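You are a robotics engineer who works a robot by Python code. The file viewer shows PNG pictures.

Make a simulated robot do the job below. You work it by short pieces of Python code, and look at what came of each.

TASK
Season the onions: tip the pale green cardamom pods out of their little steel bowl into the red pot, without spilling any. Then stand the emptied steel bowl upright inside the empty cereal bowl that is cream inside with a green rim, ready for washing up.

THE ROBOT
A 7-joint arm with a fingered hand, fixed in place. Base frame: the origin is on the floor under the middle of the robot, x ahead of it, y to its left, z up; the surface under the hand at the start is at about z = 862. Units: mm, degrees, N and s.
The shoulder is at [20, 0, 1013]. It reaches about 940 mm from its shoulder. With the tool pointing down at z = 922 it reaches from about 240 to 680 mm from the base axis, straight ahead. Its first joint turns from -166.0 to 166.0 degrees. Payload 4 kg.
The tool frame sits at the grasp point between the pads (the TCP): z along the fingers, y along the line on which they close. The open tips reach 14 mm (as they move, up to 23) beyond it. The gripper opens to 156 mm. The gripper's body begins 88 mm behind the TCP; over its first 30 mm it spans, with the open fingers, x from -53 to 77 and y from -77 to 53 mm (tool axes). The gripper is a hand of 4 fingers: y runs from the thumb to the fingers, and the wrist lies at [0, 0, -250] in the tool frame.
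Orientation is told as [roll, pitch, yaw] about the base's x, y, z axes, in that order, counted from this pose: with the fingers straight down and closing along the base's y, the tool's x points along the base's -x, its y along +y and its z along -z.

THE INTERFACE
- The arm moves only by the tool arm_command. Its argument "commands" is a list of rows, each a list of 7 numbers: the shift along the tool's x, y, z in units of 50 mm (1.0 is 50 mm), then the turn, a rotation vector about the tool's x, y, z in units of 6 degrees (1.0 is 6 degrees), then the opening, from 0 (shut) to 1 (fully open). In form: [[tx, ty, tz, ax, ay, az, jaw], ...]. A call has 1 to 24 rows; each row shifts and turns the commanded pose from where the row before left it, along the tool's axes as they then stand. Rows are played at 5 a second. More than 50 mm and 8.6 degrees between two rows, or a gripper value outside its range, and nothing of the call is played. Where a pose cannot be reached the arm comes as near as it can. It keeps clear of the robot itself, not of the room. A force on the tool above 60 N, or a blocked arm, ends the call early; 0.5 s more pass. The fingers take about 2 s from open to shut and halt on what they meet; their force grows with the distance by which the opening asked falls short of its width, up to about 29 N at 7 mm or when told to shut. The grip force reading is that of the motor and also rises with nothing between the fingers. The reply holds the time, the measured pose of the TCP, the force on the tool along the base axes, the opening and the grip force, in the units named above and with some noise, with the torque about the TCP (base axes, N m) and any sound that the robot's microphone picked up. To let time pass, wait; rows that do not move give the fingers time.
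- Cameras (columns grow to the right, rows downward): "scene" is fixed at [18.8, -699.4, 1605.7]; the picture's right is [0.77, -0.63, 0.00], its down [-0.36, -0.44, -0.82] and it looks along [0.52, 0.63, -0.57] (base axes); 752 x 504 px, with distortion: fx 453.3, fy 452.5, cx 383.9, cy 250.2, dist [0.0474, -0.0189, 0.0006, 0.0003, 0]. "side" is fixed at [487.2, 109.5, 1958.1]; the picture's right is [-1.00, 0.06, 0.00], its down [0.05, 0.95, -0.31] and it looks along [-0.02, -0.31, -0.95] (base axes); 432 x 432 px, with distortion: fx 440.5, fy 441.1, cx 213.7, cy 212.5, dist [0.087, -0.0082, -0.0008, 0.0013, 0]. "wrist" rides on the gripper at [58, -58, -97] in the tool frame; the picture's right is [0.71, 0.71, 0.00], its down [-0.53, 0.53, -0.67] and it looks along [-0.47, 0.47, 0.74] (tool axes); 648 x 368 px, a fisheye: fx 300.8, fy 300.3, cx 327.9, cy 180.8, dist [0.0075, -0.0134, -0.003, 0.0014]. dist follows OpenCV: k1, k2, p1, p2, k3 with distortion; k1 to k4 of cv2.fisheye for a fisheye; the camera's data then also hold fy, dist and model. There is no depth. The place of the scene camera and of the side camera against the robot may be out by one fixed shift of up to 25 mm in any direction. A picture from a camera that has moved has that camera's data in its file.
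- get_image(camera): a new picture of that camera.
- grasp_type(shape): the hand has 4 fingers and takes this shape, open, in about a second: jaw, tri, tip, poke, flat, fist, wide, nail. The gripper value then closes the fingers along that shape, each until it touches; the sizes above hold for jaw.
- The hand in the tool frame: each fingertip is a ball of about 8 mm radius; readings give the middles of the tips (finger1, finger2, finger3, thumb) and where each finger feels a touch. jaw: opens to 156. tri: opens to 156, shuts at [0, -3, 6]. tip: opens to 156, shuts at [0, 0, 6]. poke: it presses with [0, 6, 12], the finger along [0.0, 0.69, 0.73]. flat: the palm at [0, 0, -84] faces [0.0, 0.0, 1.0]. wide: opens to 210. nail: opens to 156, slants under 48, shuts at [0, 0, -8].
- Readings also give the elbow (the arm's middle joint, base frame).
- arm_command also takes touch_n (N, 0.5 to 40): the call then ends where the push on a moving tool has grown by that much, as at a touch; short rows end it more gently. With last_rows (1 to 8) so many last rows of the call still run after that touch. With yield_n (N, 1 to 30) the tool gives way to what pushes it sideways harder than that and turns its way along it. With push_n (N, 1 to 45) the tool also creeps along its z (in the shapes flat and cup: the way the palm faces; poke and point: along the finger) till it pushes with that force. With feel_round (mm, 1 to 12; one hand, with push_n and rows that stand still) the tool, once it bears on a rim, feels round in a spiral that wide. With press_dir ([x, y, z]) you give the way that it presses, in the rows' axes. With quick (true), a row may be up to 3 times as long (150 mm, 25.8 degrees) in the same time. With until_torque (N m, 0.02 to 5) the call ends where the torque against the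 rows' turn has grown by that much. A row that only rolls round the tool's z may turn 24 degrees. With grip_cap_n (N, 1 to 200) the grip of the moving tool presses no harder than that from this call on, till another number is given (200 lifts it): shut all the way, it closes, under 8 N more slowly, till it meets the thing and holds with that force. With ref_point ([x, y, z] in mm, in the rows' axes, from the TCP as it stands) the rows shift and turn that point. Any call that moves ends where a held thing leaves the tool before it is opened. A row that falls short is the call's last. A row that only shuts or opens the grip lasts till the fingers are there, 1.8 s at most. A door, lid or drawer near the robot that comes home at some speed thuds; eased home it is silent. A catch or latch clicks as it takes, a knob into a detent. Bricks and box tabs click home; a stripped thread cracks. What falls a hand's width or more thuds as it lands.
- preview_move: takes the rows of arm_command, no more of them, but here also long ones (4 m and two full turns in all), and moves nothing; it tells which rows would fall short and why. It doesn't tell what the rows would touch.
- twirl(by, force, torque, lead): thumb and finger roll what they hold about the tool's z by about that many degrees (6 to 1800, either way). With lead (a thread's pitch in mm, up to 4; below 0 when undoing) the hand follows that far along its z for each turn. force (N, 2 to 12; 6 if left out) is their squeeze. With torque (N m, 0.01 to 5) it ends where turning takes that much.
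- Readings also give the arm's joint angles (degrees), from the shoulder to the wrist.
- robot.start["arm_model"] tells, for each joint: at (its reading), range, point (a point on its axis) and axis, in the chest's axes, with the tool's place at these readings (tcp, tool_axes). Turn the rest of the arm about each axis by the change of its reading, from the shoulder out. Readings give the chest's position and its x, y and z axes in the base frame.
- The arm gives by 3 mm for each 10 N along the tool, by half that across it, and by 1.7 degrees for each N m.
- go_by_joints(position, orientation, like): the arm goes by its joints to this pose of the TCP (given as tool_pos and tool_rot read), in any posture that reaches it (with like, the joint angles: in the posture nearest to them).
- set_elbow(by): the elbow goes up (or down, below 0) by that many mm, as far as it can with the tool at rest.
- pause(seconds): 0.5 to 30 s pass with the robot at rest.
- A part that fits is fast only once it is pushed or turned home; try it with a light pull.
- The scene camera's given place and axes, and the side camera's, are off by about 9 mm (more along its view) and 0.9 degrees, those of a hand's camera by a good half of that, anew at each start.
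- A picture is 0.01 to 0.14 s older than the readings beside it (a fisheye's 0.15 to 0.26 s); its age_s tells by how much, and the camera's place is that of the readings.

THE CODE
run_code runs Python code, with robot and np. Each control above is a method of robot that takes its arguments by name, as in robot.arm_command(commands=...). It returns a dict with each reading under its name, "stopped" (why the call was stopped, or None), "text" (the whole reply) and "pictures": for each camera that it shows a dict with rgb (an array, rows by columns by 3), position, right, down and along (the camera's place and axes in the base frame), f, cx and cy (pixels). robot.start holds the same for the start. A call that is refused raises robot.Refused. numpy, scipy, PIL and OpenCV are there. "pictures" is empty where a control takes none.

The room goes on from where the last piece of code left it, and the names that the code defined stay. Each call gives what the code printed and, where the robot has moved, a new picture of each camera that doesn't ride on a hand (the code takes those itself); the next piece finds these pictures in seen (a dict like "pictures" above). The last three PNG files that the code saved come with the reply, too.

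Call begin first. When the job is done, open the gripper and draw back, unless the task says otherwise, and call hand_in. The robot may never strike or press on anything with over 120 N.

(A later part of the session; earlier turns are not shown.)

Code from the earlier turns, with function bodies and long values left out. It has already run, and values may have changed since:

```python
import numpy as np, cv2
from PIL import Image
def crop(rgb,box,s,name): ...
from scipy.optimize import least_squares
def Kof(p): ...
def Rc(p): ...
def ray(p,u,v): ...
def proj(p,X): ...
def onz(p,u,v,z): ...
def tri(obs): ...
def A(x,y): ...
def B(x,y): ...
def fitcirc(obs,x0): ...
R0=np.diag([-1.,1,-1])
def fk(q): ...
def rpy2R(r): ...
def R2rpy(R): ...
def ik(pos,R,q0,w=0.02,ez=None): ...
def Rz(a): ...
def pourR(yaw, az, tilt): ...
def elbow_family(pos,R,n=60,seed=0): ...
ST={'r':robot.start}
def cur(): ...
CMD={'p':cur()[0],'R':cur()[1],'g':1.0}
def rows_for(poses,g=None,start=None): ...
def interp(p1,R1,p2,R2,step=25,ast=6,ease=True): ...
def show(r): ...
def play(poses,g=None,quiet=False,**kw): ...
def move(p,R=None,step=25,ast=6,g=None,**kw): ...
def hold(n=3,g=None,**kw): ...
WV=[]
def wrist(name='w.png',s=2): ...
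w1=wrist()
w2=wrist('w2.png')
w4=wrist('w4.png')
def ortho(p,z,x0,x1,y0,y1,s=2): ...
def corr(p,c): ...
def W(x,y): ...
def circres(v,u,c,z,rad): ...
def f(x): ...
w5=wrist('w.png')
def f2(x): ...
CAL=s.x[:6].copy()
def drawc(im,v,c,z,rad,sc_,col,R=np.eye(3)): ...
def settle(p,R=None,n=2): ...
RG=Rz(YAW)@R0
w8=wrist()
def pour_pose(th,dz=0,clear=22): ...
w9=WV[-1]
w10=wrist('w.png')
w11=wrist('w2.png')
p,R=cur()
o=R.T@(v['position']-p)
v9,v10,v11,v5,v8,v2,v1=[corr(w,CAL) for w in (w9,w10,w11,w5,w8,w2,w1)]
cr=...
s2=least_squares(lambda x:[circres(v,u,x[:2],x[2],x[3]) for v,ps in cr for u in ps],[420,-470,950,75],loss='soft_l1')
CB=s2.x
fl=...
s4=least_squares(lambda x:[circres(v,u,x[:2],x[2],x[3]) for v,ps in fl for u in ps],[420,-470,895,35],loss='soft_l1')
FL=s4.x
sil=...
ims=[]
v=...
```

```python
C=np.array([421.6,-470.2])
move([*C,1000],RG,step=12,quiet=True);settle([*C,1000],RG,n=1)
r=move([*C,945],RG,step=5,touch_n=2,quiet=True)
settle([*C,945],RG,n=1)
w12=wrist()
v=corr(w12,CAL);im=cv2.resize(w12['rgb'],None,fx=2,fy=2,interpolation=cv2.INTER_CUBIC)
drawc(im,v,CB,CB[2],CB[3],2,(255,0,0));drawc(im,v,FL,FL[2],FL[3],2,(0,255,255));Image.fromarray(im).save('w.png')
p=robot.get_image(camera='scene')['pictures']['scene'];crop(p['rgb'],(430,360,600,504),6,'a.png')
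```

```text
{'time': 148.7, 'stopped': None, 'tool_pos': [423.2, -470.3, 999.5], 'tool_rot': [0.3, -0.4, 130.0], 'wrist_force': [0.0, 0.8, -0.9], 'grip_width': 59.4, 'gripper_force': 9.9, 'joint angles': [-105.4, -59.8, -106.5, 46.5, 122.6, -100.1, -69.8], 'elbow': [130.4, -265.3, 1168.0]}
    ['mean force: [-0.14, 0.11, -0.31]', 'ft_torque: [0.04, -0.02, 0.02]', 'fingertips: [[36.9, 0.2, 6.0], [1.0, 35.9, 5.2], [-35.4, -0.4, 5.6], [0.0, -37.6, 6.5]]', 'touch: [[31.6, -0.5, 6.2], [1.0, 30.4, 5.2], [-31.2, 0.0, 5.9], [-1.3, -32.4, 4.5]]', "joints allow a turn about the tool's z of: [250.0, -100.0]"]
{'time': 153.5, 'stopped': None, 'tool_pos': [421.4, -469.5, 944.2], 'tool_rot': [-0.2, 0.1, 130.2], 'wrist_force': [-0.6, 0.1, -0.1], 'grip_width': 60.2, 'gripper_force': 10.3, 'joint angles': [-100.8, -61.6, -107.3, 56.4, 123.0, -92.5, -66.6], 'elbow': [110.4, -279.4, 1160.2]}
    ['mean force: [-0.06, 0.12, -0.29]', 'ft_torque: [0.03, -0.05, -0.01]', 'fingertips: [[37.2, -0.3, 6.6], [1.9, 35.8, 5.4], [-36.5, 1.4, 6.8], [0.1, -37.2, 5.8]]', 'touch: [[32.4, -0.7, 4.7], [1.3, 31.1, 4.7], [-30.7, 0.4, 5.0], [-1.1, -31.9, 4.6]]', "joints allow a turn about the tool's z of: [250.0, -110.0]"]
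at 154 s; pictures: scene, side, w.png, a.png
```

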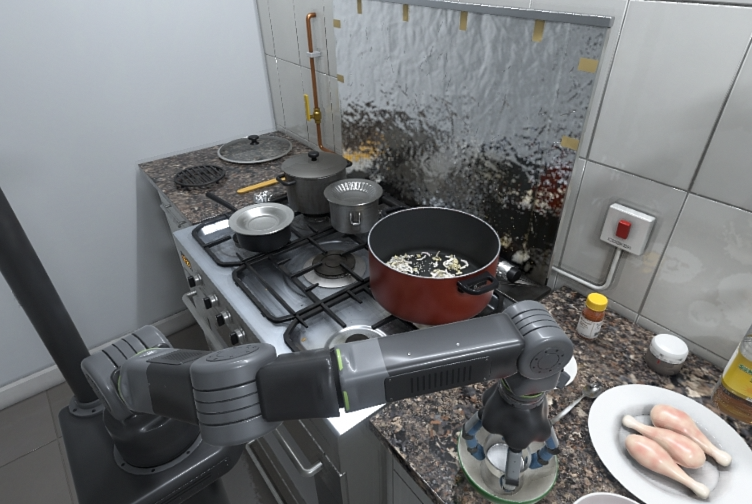

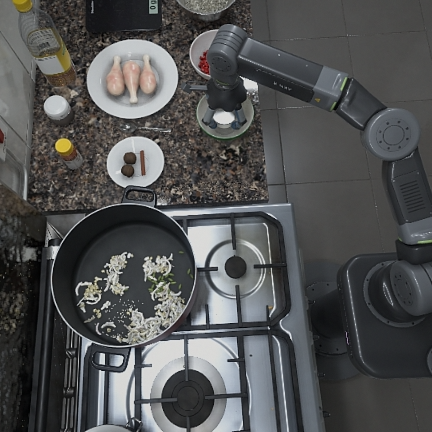

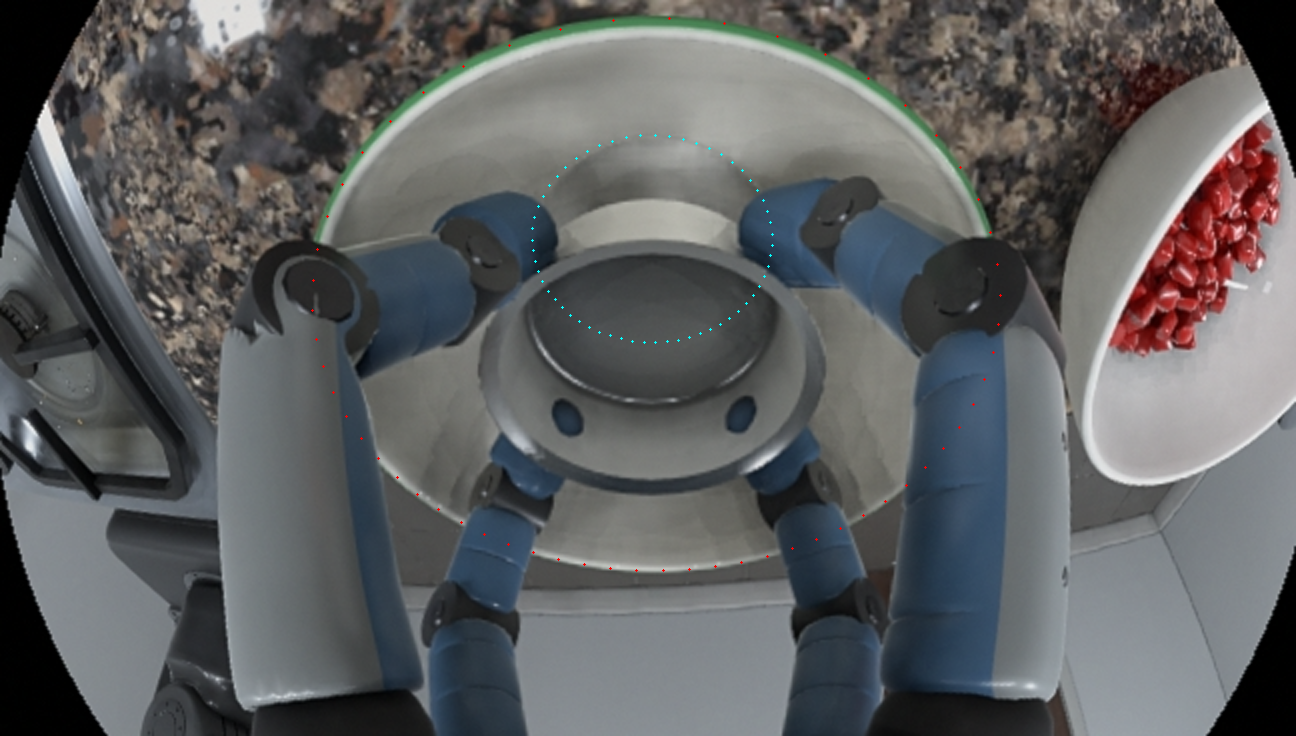

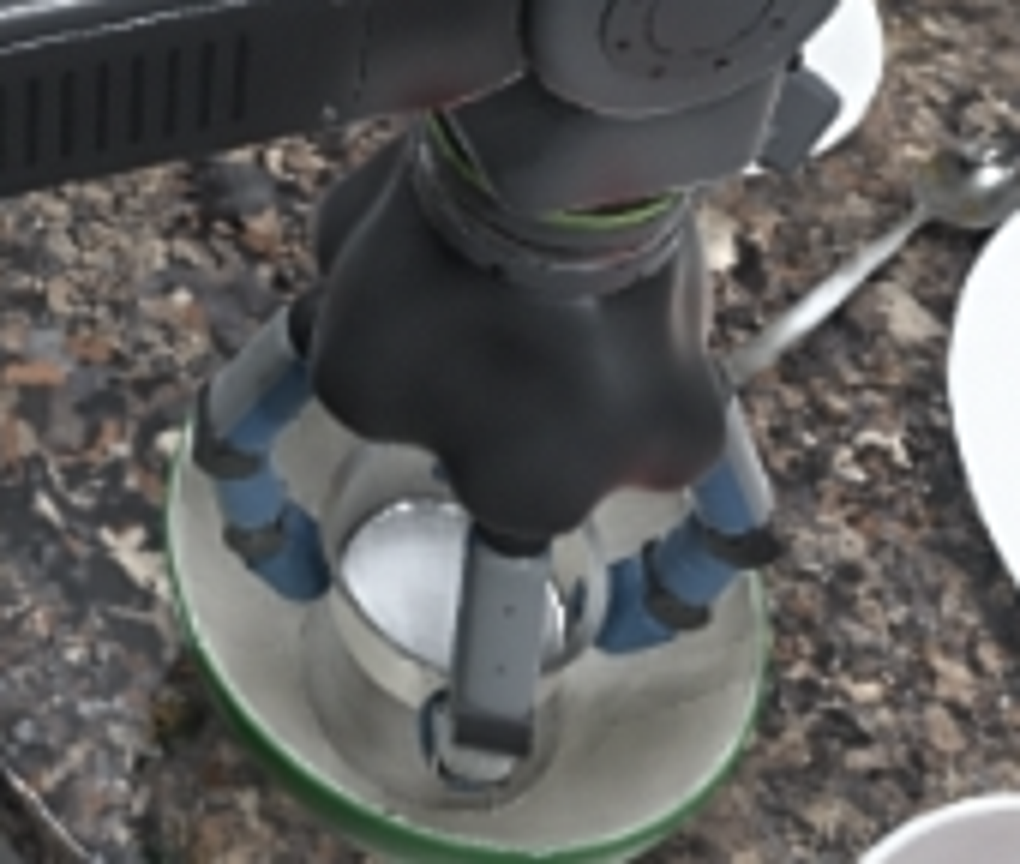

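```python
r=play(interp(CMD['p'],CMD['R'],CMD['p']+[0,0,-34],CMD['R'],1.5,6,False),touch_n=2)
r=hold(4)
wrist()
p=robot.get_image(camera='scene')['pictures']['scene'];crop(p['rgb'],(430,360,600,504),6,'a.png')
```

```text
{'time': 158.3, 'stopped': "stopped in row 21: the force on the tool changed by as much as was asked; the commanded pose now lies on the row's line, as far along as the tool got", 'tool_pos': [421.0, -470.2, 915.7], 'tool_rot': [-0.3, 0.1, 130.2], 'wrist_force': [0.0, 0.7, 0.6], 'grip_width': 60.0, 'gripper_force': 10.3, 'joint angles': [-99.4, -63.5, -107.4, 59.5, 121.6, -89.6, -65.3], 'elbow': [107.2, -285.6, 1150.1]}
    ['ft_torque: [0.03, -0.04, 0.02]', 'fingertips: [[37.9, 0.3, 6.3], [0.1, 36.6, 5.9], [-36.5, 1.4, 6.8], [0.1, -37.2, 5.8]]', 'touch: [[32.3, 0.3, 5.9], [1.0, 31.1, 6.1], [-31.0, -0.1, 5.1], [-1.5, -32.6, 5.1]]', "joints allow a turn about the tool's z of: [250.0, -110.0]", "stopped in row 21: the force on the tool changed by as much as was asked; the commanded pose now lies on the row's line, as far along as the tool got"]
{'time': 159.1, 'stopped': None, 'tool_pos': [421.8, -469.2, 915.5], 'tool_rot': [-0.4, 0.1, 130.0], 'wrist_force': [-1.1, -0.8, -0.1], 'grip_width': 60.0, 'gripper_force': 10.1, 'joint angles': [-99.5, -63.5, -107.4, 59.5, 121.6, -89.6, -65.3], 'elbow': [107.2, -285.6, 1150.1]}
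    ['mean force: [-1.05, -0.8, 0.01]', 'ft_torque: [0.03, -0.06, 0.02]', 'fingertips: [[37.9, 0.3, 6.3], [0.1, 36.6, 5.9], [-36.5, 1.4, 6.8], [0.1, -37.2, 5.8]]', 'touch: [[31.2, 0.4, 5.7], [0.7, 30.9, 5.3], [-31.5, 0.1, 5.0], [-0.5, -31.3, 4.9]]', "joints allow a turn about the tool's z of: [250.0, -110.0]"]
at 159 s; pictures: scene, side, w.png, a.png
```

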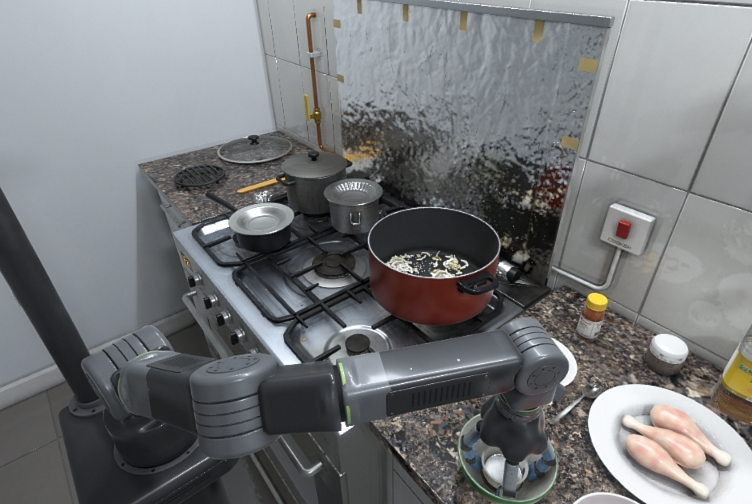

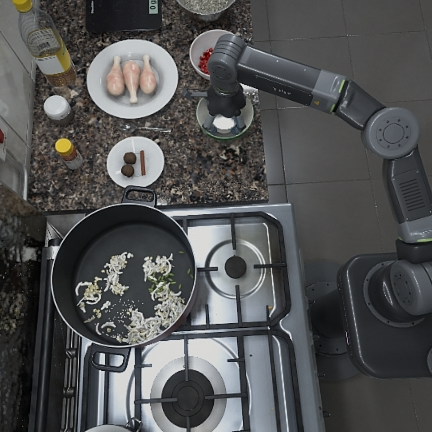

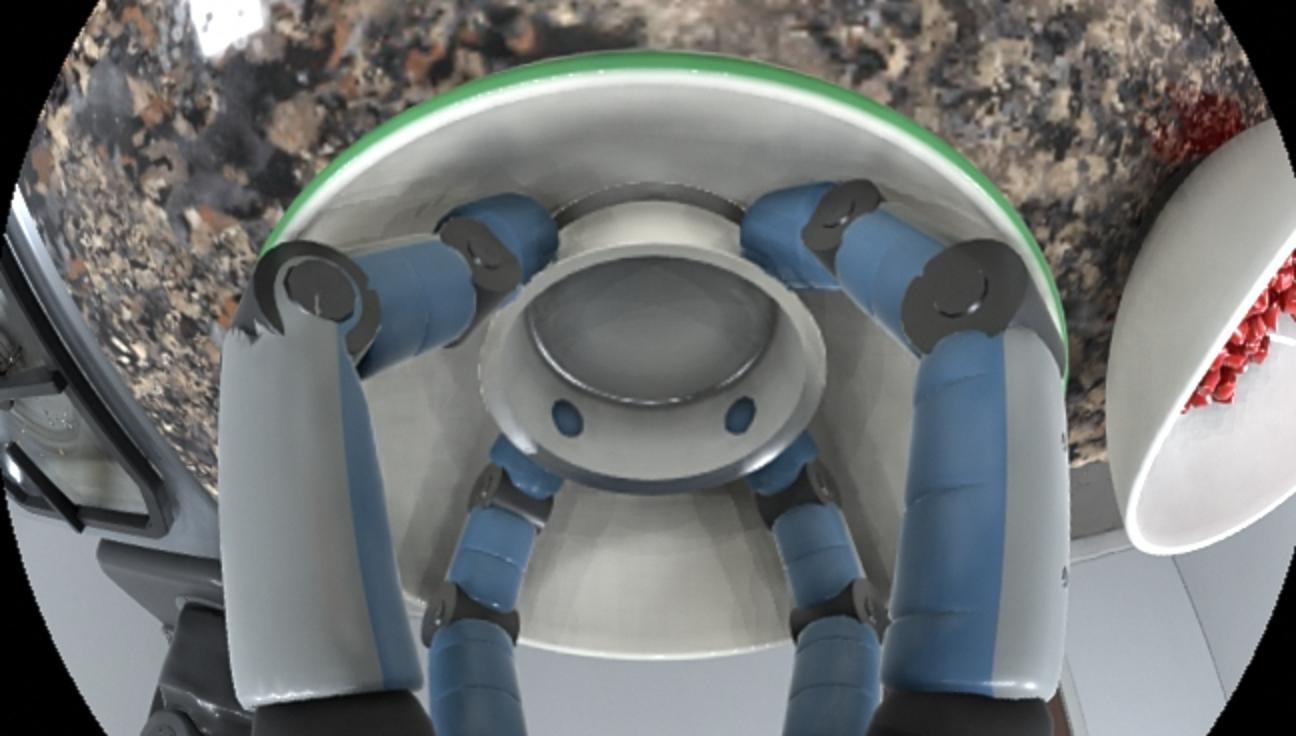

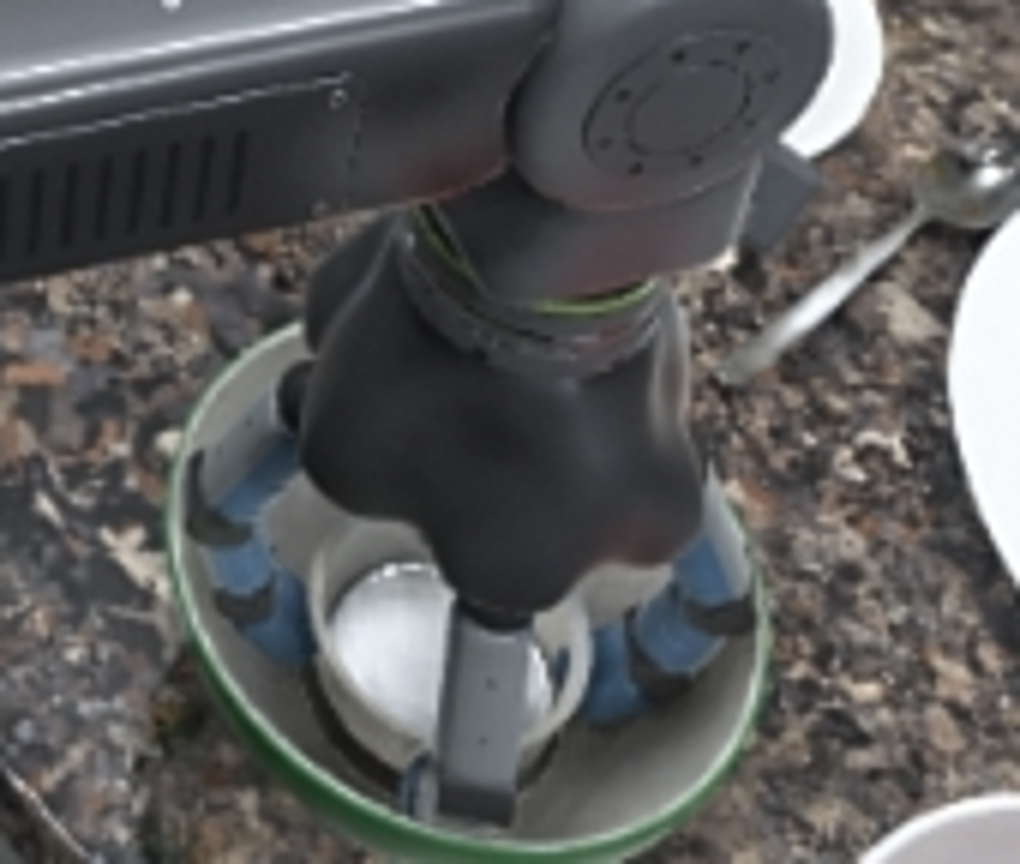

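```python
base=CMD['p'].copy()
def step(dz,g,n=3):
    r=play([(base+np.array([-0.3,-0.3,dz]),CMD['R'],g)]*n,quiet=True)
    print(dz,g,r['stopped'],r['tool_pos'],r['grip_width'],r['gripper_force'],r.get('mean force'),r['wrist_force'],r['fingertips'],[l for l in r['text'].split('\n') if l.startswith(('touch','sound'))]);return r
step(1,0.42,5)
wrist('w2.png')
step(5,0.445)
step(9,0.475)
wrist('w.png');
```

```text
1 0.42 None [420.4, -469.4, 918.0] 66.0 0.0 [-0.78, 0.01, 0.28] [-1.3, -0.5, -0.4] [[39.3, -0.1, 5.5], [0.3, 37.0, 5.5], [-38.6, 1.3, 6.0], [0.7, -40.0, 4.6]] ['touch: [[62.2, -1.2, -7.4], [0.0, 61.8, -8.8], [-62.6, 0.8, -7.3], [0.1, -70.9, -33.9]]']
5 0.445 None [420.8, -470.2, 920.5] 69.8 0.0 [0.62, 0.92, 0.33] [1.0, 0.2, 0.5] [[40.7, 0.1, 5.7], [1.4, 40.8, 5.4], [-39.5, 0.6, 6.5], [0.0, -42.6, 5.9]] ['touch: [[63.9, 0.5, -8.2], [0.2, 64.2, -7.9], [-63.0, 0.0, -8.5], [0.4, -69.6, -32.5]]']
9 0.475 None [420.8, -469.5, 924.5] 73.0 0.0 [0.19, -0.77, 0.15] [-0.5, -0.3, 1.6] [[42.6, 1.3, 5.9], [-0.7, 45.3, 5.6], [-43.6, 1.0, 6.3], [-0.6, -46.2, 6.8]] ['touch: [[65.4, -1.5, -8.7], [0.4, 67.1, -8.3], [-65.5, -0.8, -9.1], [0.3, -68.0, -27.2]]']
at 163 s; pictures: scene, side, w2.png, w.png
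```

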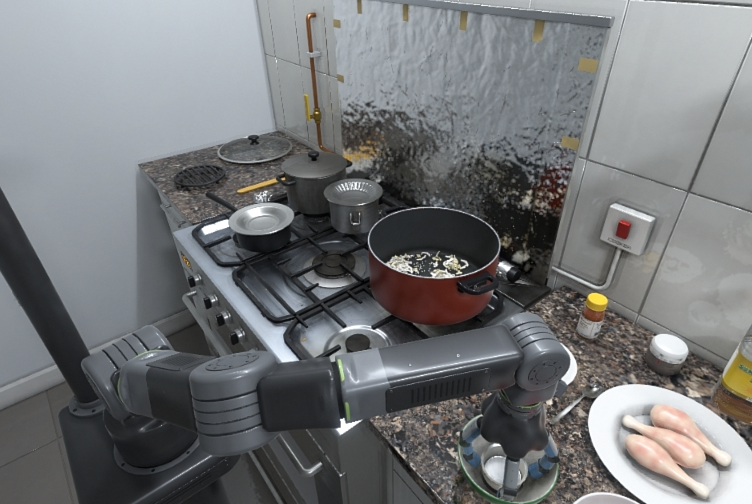

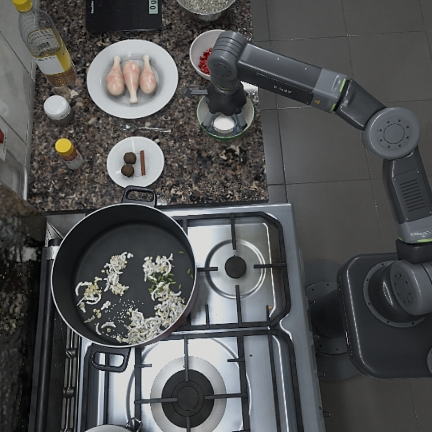

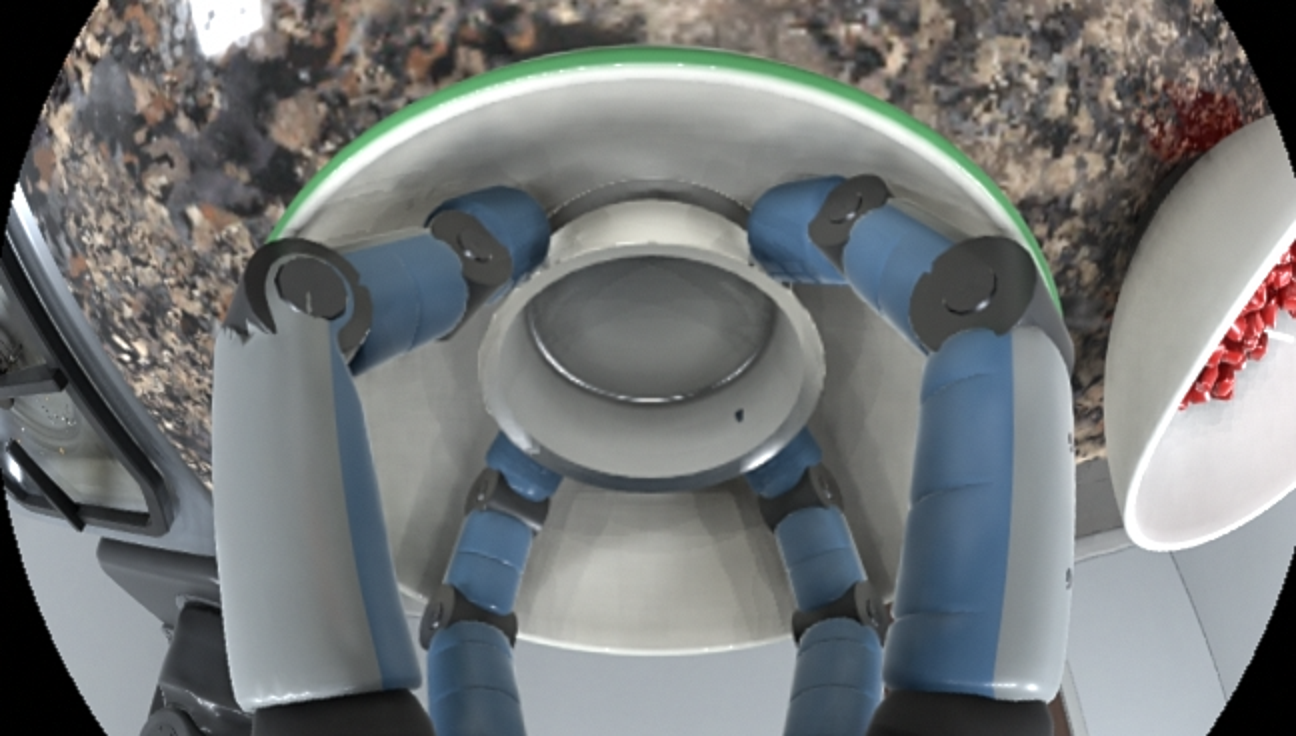

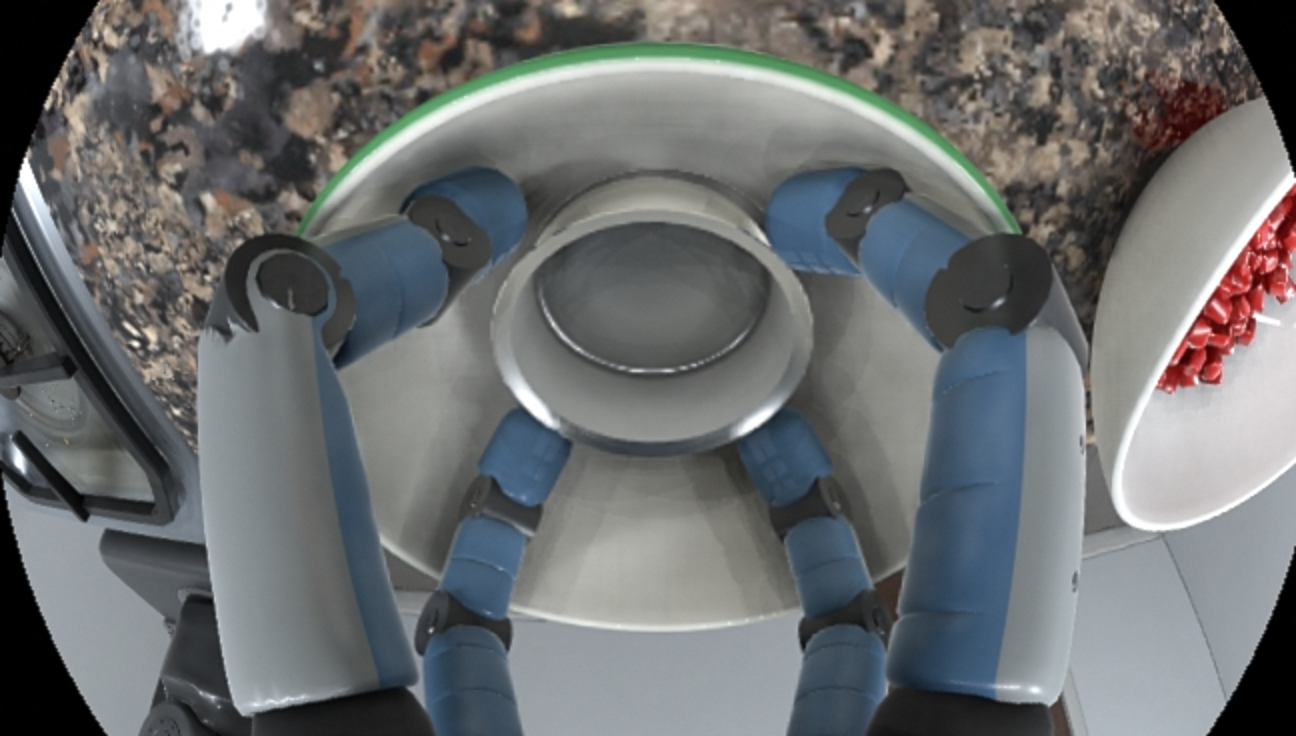

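```python
step(13,0.495);step(17,0.495);step(22,0.495);r=step(28,0.495)
wrist('w2.png')
if r['mean force'][2]>-1:
    move(base+[0,0,100],step=8,quiet=True);hold(3)
wrist('w.png');
```

```text
13 0.495 None [421.1, -469.5, 928.3] 78.0 0.1 [0.61, -0.22, 0.44] [0.3, -0.2, 0.4] [[45.6, 0.3, 6.0], [-0.3, 46.9, 6.2], [-44.8, 0.0, 5.4], [0.3, -48.0, 6.5]] ['touch: [[66.2, -1.9, -9.1], [0.0, 67.9, -8.9], [-65.3, -2.1, -8.5], [0.0, -67.8, -24.1]]']
17 0.495 None [421.7, -468.4, 934.0] 78.2 0.1 [0.56, 0.55, 0.54] [0.4, 0.2, 1.7] [[46.7, 0.1, 6.4], [0.5, 49.1, 6.0], [-45.7, -0.4, 6.4], [-0.8, -46.6, 6.0]] ['touch: [[67.4, -1.0, -8.8], [-0.3, 69.7, -8.9], [-67.2, -1.8, -9.0], -]']
22 0.495 None [420.7, -470.0, 939.2] 79.4 0.0 [-0.32, -1.24, 0.32] [-0.7, -1.7, 0.3] [[47.8, -2.1, 6.1], [0.5, 48.1, 5.9], [-49.4, -1.4, 7.6], [-0.8, -46.6, 6.0]] ['touch: [[68.8, -1.4, -8.8], -, [-69.4, -2.2, -9.0], -]']
28 0.495 None [420.6, -469.5, 943.7] 80.3 0.0 [-0.6, -0.33, 0.5] [-0.8, 0.8, -0.5] [[51.5, 0.0, 6.2], [-0.1, 47.4, 6.1], [-50.9, 0.3, 6.5], [-0.8, -46.6, 6.0]] ['touch: [[71.3, -0.9, -9.2], -, [-70.2, -0.5, -8.9], -]']
{'time': 171.5, 'stopped': None, 'tool_pos': [421.0, -470.2, 1017.2], 'tool_rot': [-0.1, 0.0, 130.1], 'wrist_force': [0.5, 0.6, 0.9], 'grip_width': 78.0, 'gripper_force': 0.0, 'joint angles': [-106.2, -59.8, -104.1, 43.7, 121.0, -102.5, -70.5], 'elbow': [132.8, -266.1, 1167.8]}
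    ['mean force: [-0.11, -0.11, 0.32]', 'ft_torque: [0.0, -0.01, 0.02]', 'fingertips: [[47.3, 0.2, 5.4], [-0.1, 47.4, 6.1], [-47.0, 0.2, 6.1], [-0.8, -46.6, 6.0]]', "joints allow a turn about the tool's z of: [250.0, -100.0]"]
at 172 s; pictures: scene, side, w2.png, w.png
```

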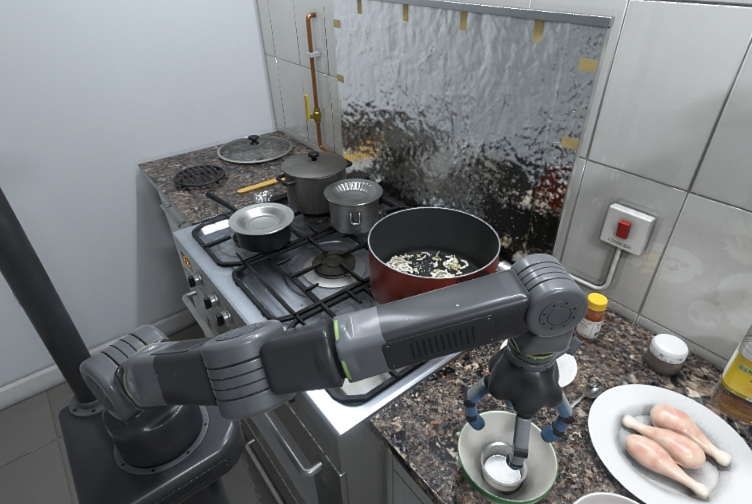

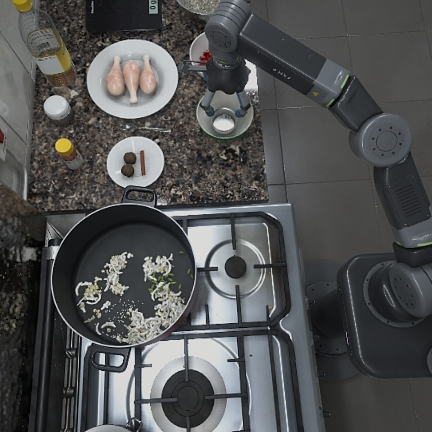

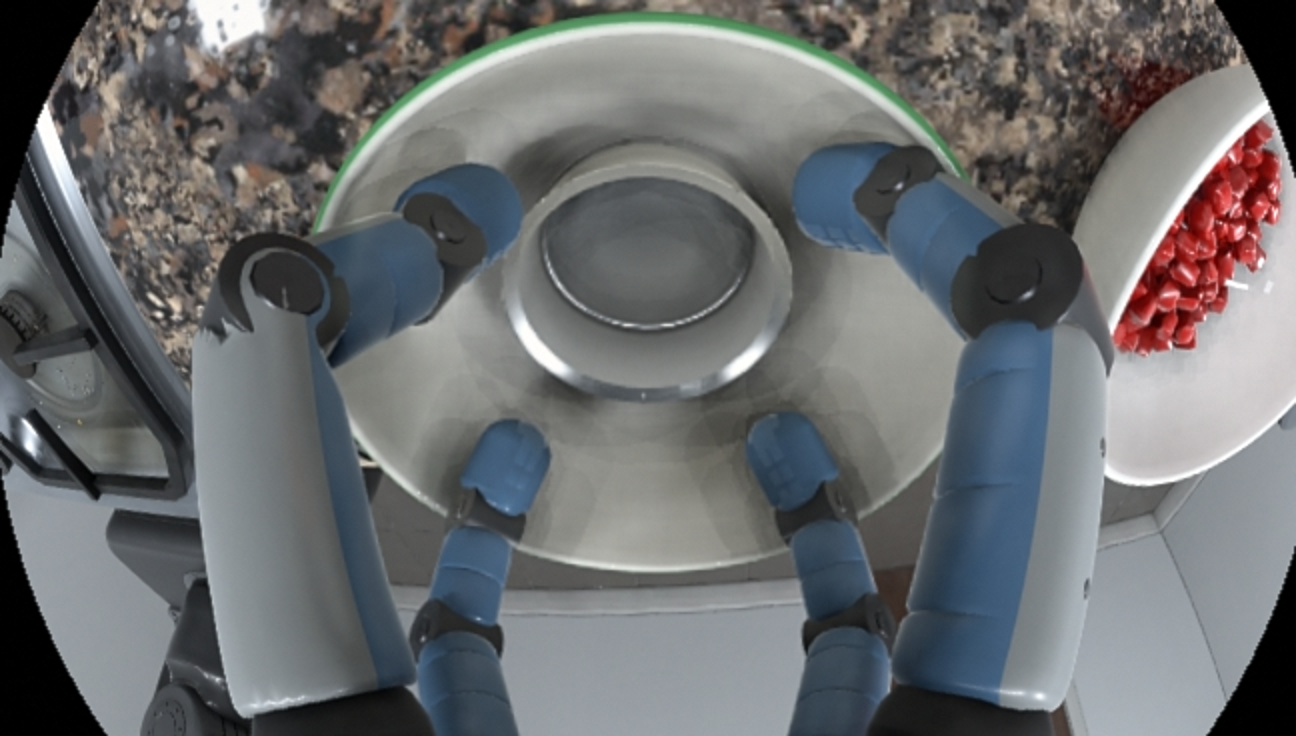

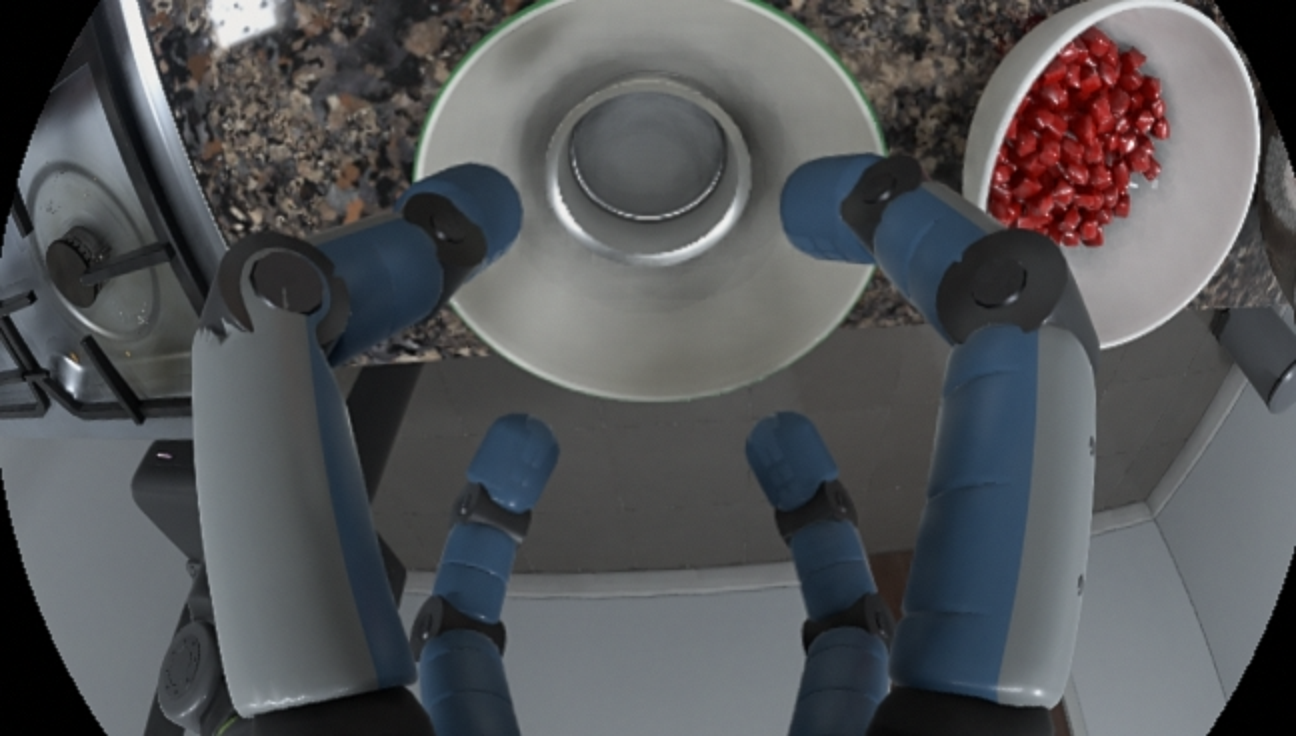

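```python
move([390,-320,1110],Rz(90)@R0,step=20,quiet=True)
move([520,-60,1130],Rz(-45)@R0,step=20,ast=7,g=1,quiet=True);hold(3)
p=wrist('w2.png',2)
move([300,-20,1220],Rz(-20)@R0,step=20,quiet=True);hold(4)
wrist('w.png')
a=robot.get_image(camera='scene')['pictures']['scene'];b=robot.get_image(camera='side')['pictures']['side']
I1=Image.fromarray(a['rgb']).crop((420,380,580,504)).resize((800,620),Image.BICUBIC)
I2=Image.fromarray(b['rgb']).crop((40,70,320,380)).resize((980,1085),Image.BICUBIC)
o=Image.new('RGB',(1780,1085));o.paste(I2,(0,0));o.paste(I1,(980,0));o.save('o.png')
```

```text
{'time': 180.3, 'stopped': None, 'tool_pos': [522.1, -59.4, 1129.0], 'tool_rot': [-0.4, 0.2, -45.4], 'wrist_force': [0.3, -0.3, 0.1], 'grip_width': 156.1, 'gripper_force': 0.1, 'joint angles': [-134.5, -32.8, -112.6, 63.3, 149.2, -101.4, 147.0], 'elbow': [177.3, -109.9, 1280.0]}
    ['mean force: [-0.11, -0.05, 0.39]', 'ft_torque: [-0.02, -0.03, -0.03]', 'fingertips: [[86.4, 0.3, 5.4], [-0.1, 86.2, 7.8], [-85.9, 0.7, 7.0], [-0.2, -85.7, 6.3]]', "joints allow a turn about the tool's z of: [30.0, -330.0]"]
{'time': 185.0, 'stopped': None, 'tool_pos': [303.4, -17.9, 1219.2], 'tool_rot': [-0.3, 0.2, -20.0], 'wrist_force': [-0.3, 0.0, -0.1], 'grip_width': 156.1, 'gripper_force': 0.0, 'joint angles': [-77.7, -33.2, -44.4, 90.7, 155.4, -112.8, 138.5], 'elbow': [14.0, -155.9, 1305.6]}
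    ['mean force: [-0.3, -0.26, -0.1]', 'ft_torque: [-0.02, -0.02, 0.02]', 'fingertips: [[86.4, 0.3, 5.4], [-0.1, 86.2, 7.8], [-85.9, 0.7, 7.0], [-0.2, -85.7, 6.3]]', "joints allow a turn about the tool's z of: [40.0, -310.0]"]
at 185 s; pictures: scene, side, w2.png, w.png, o.png
```

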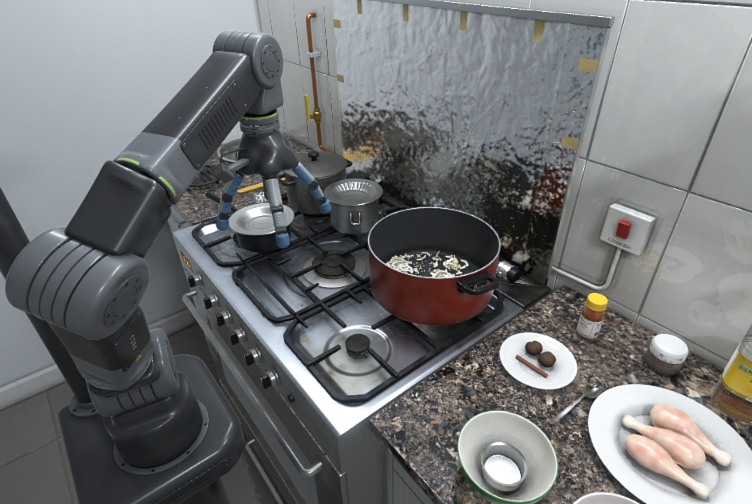

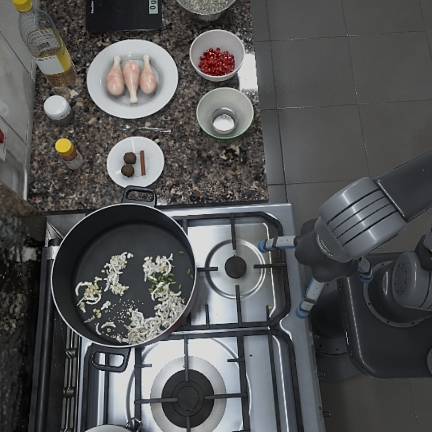

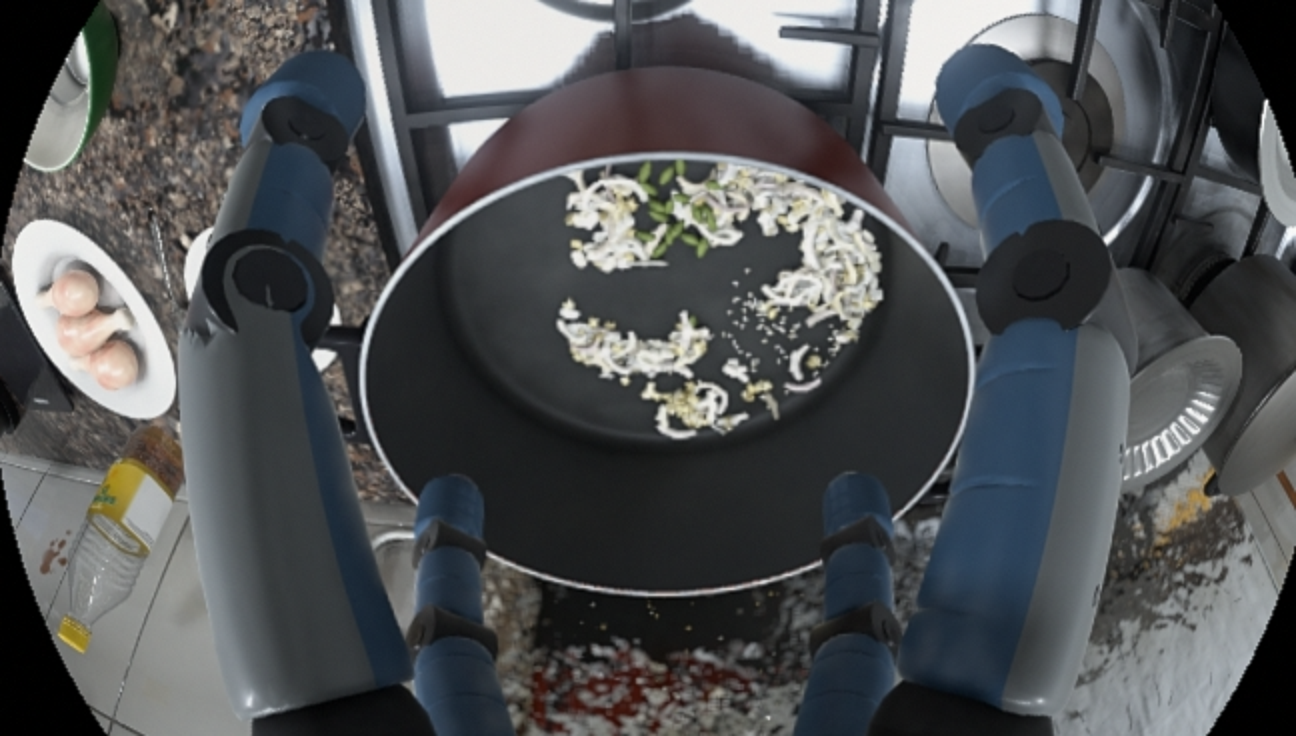

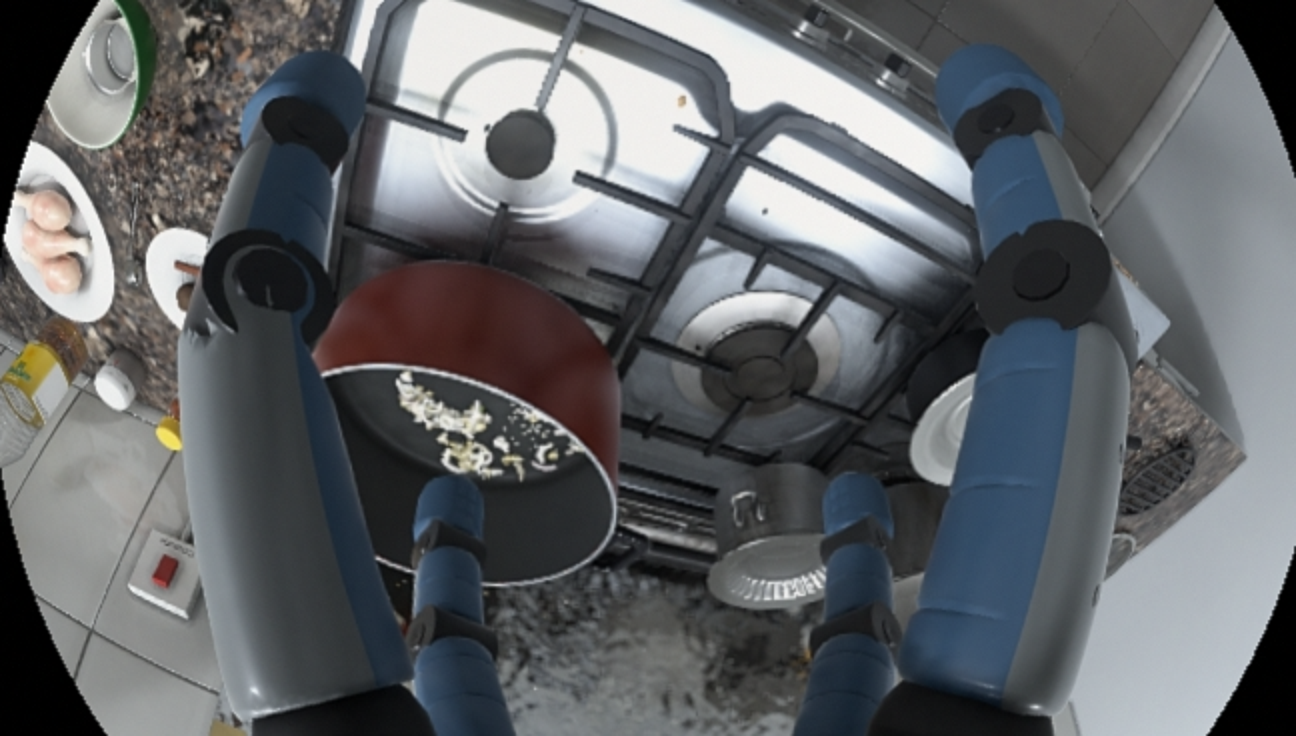

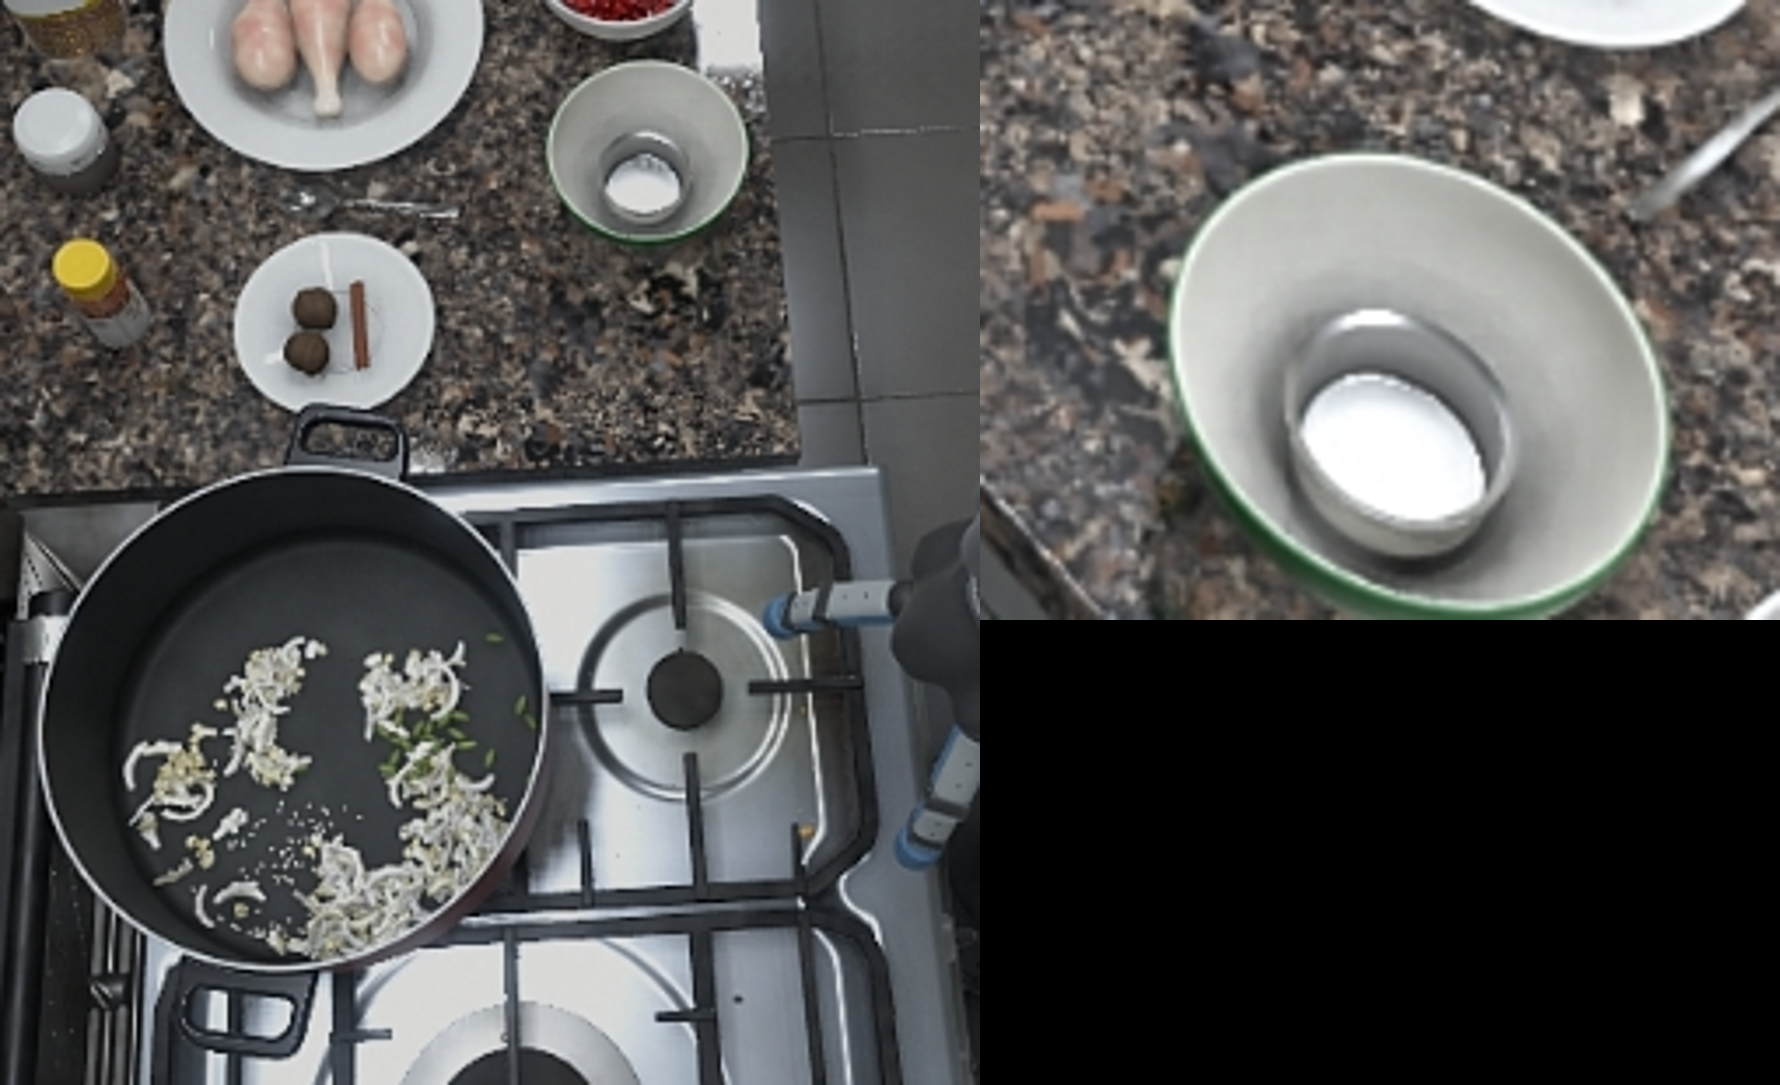

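Request:
hand_in()

```text
Handed in.
```

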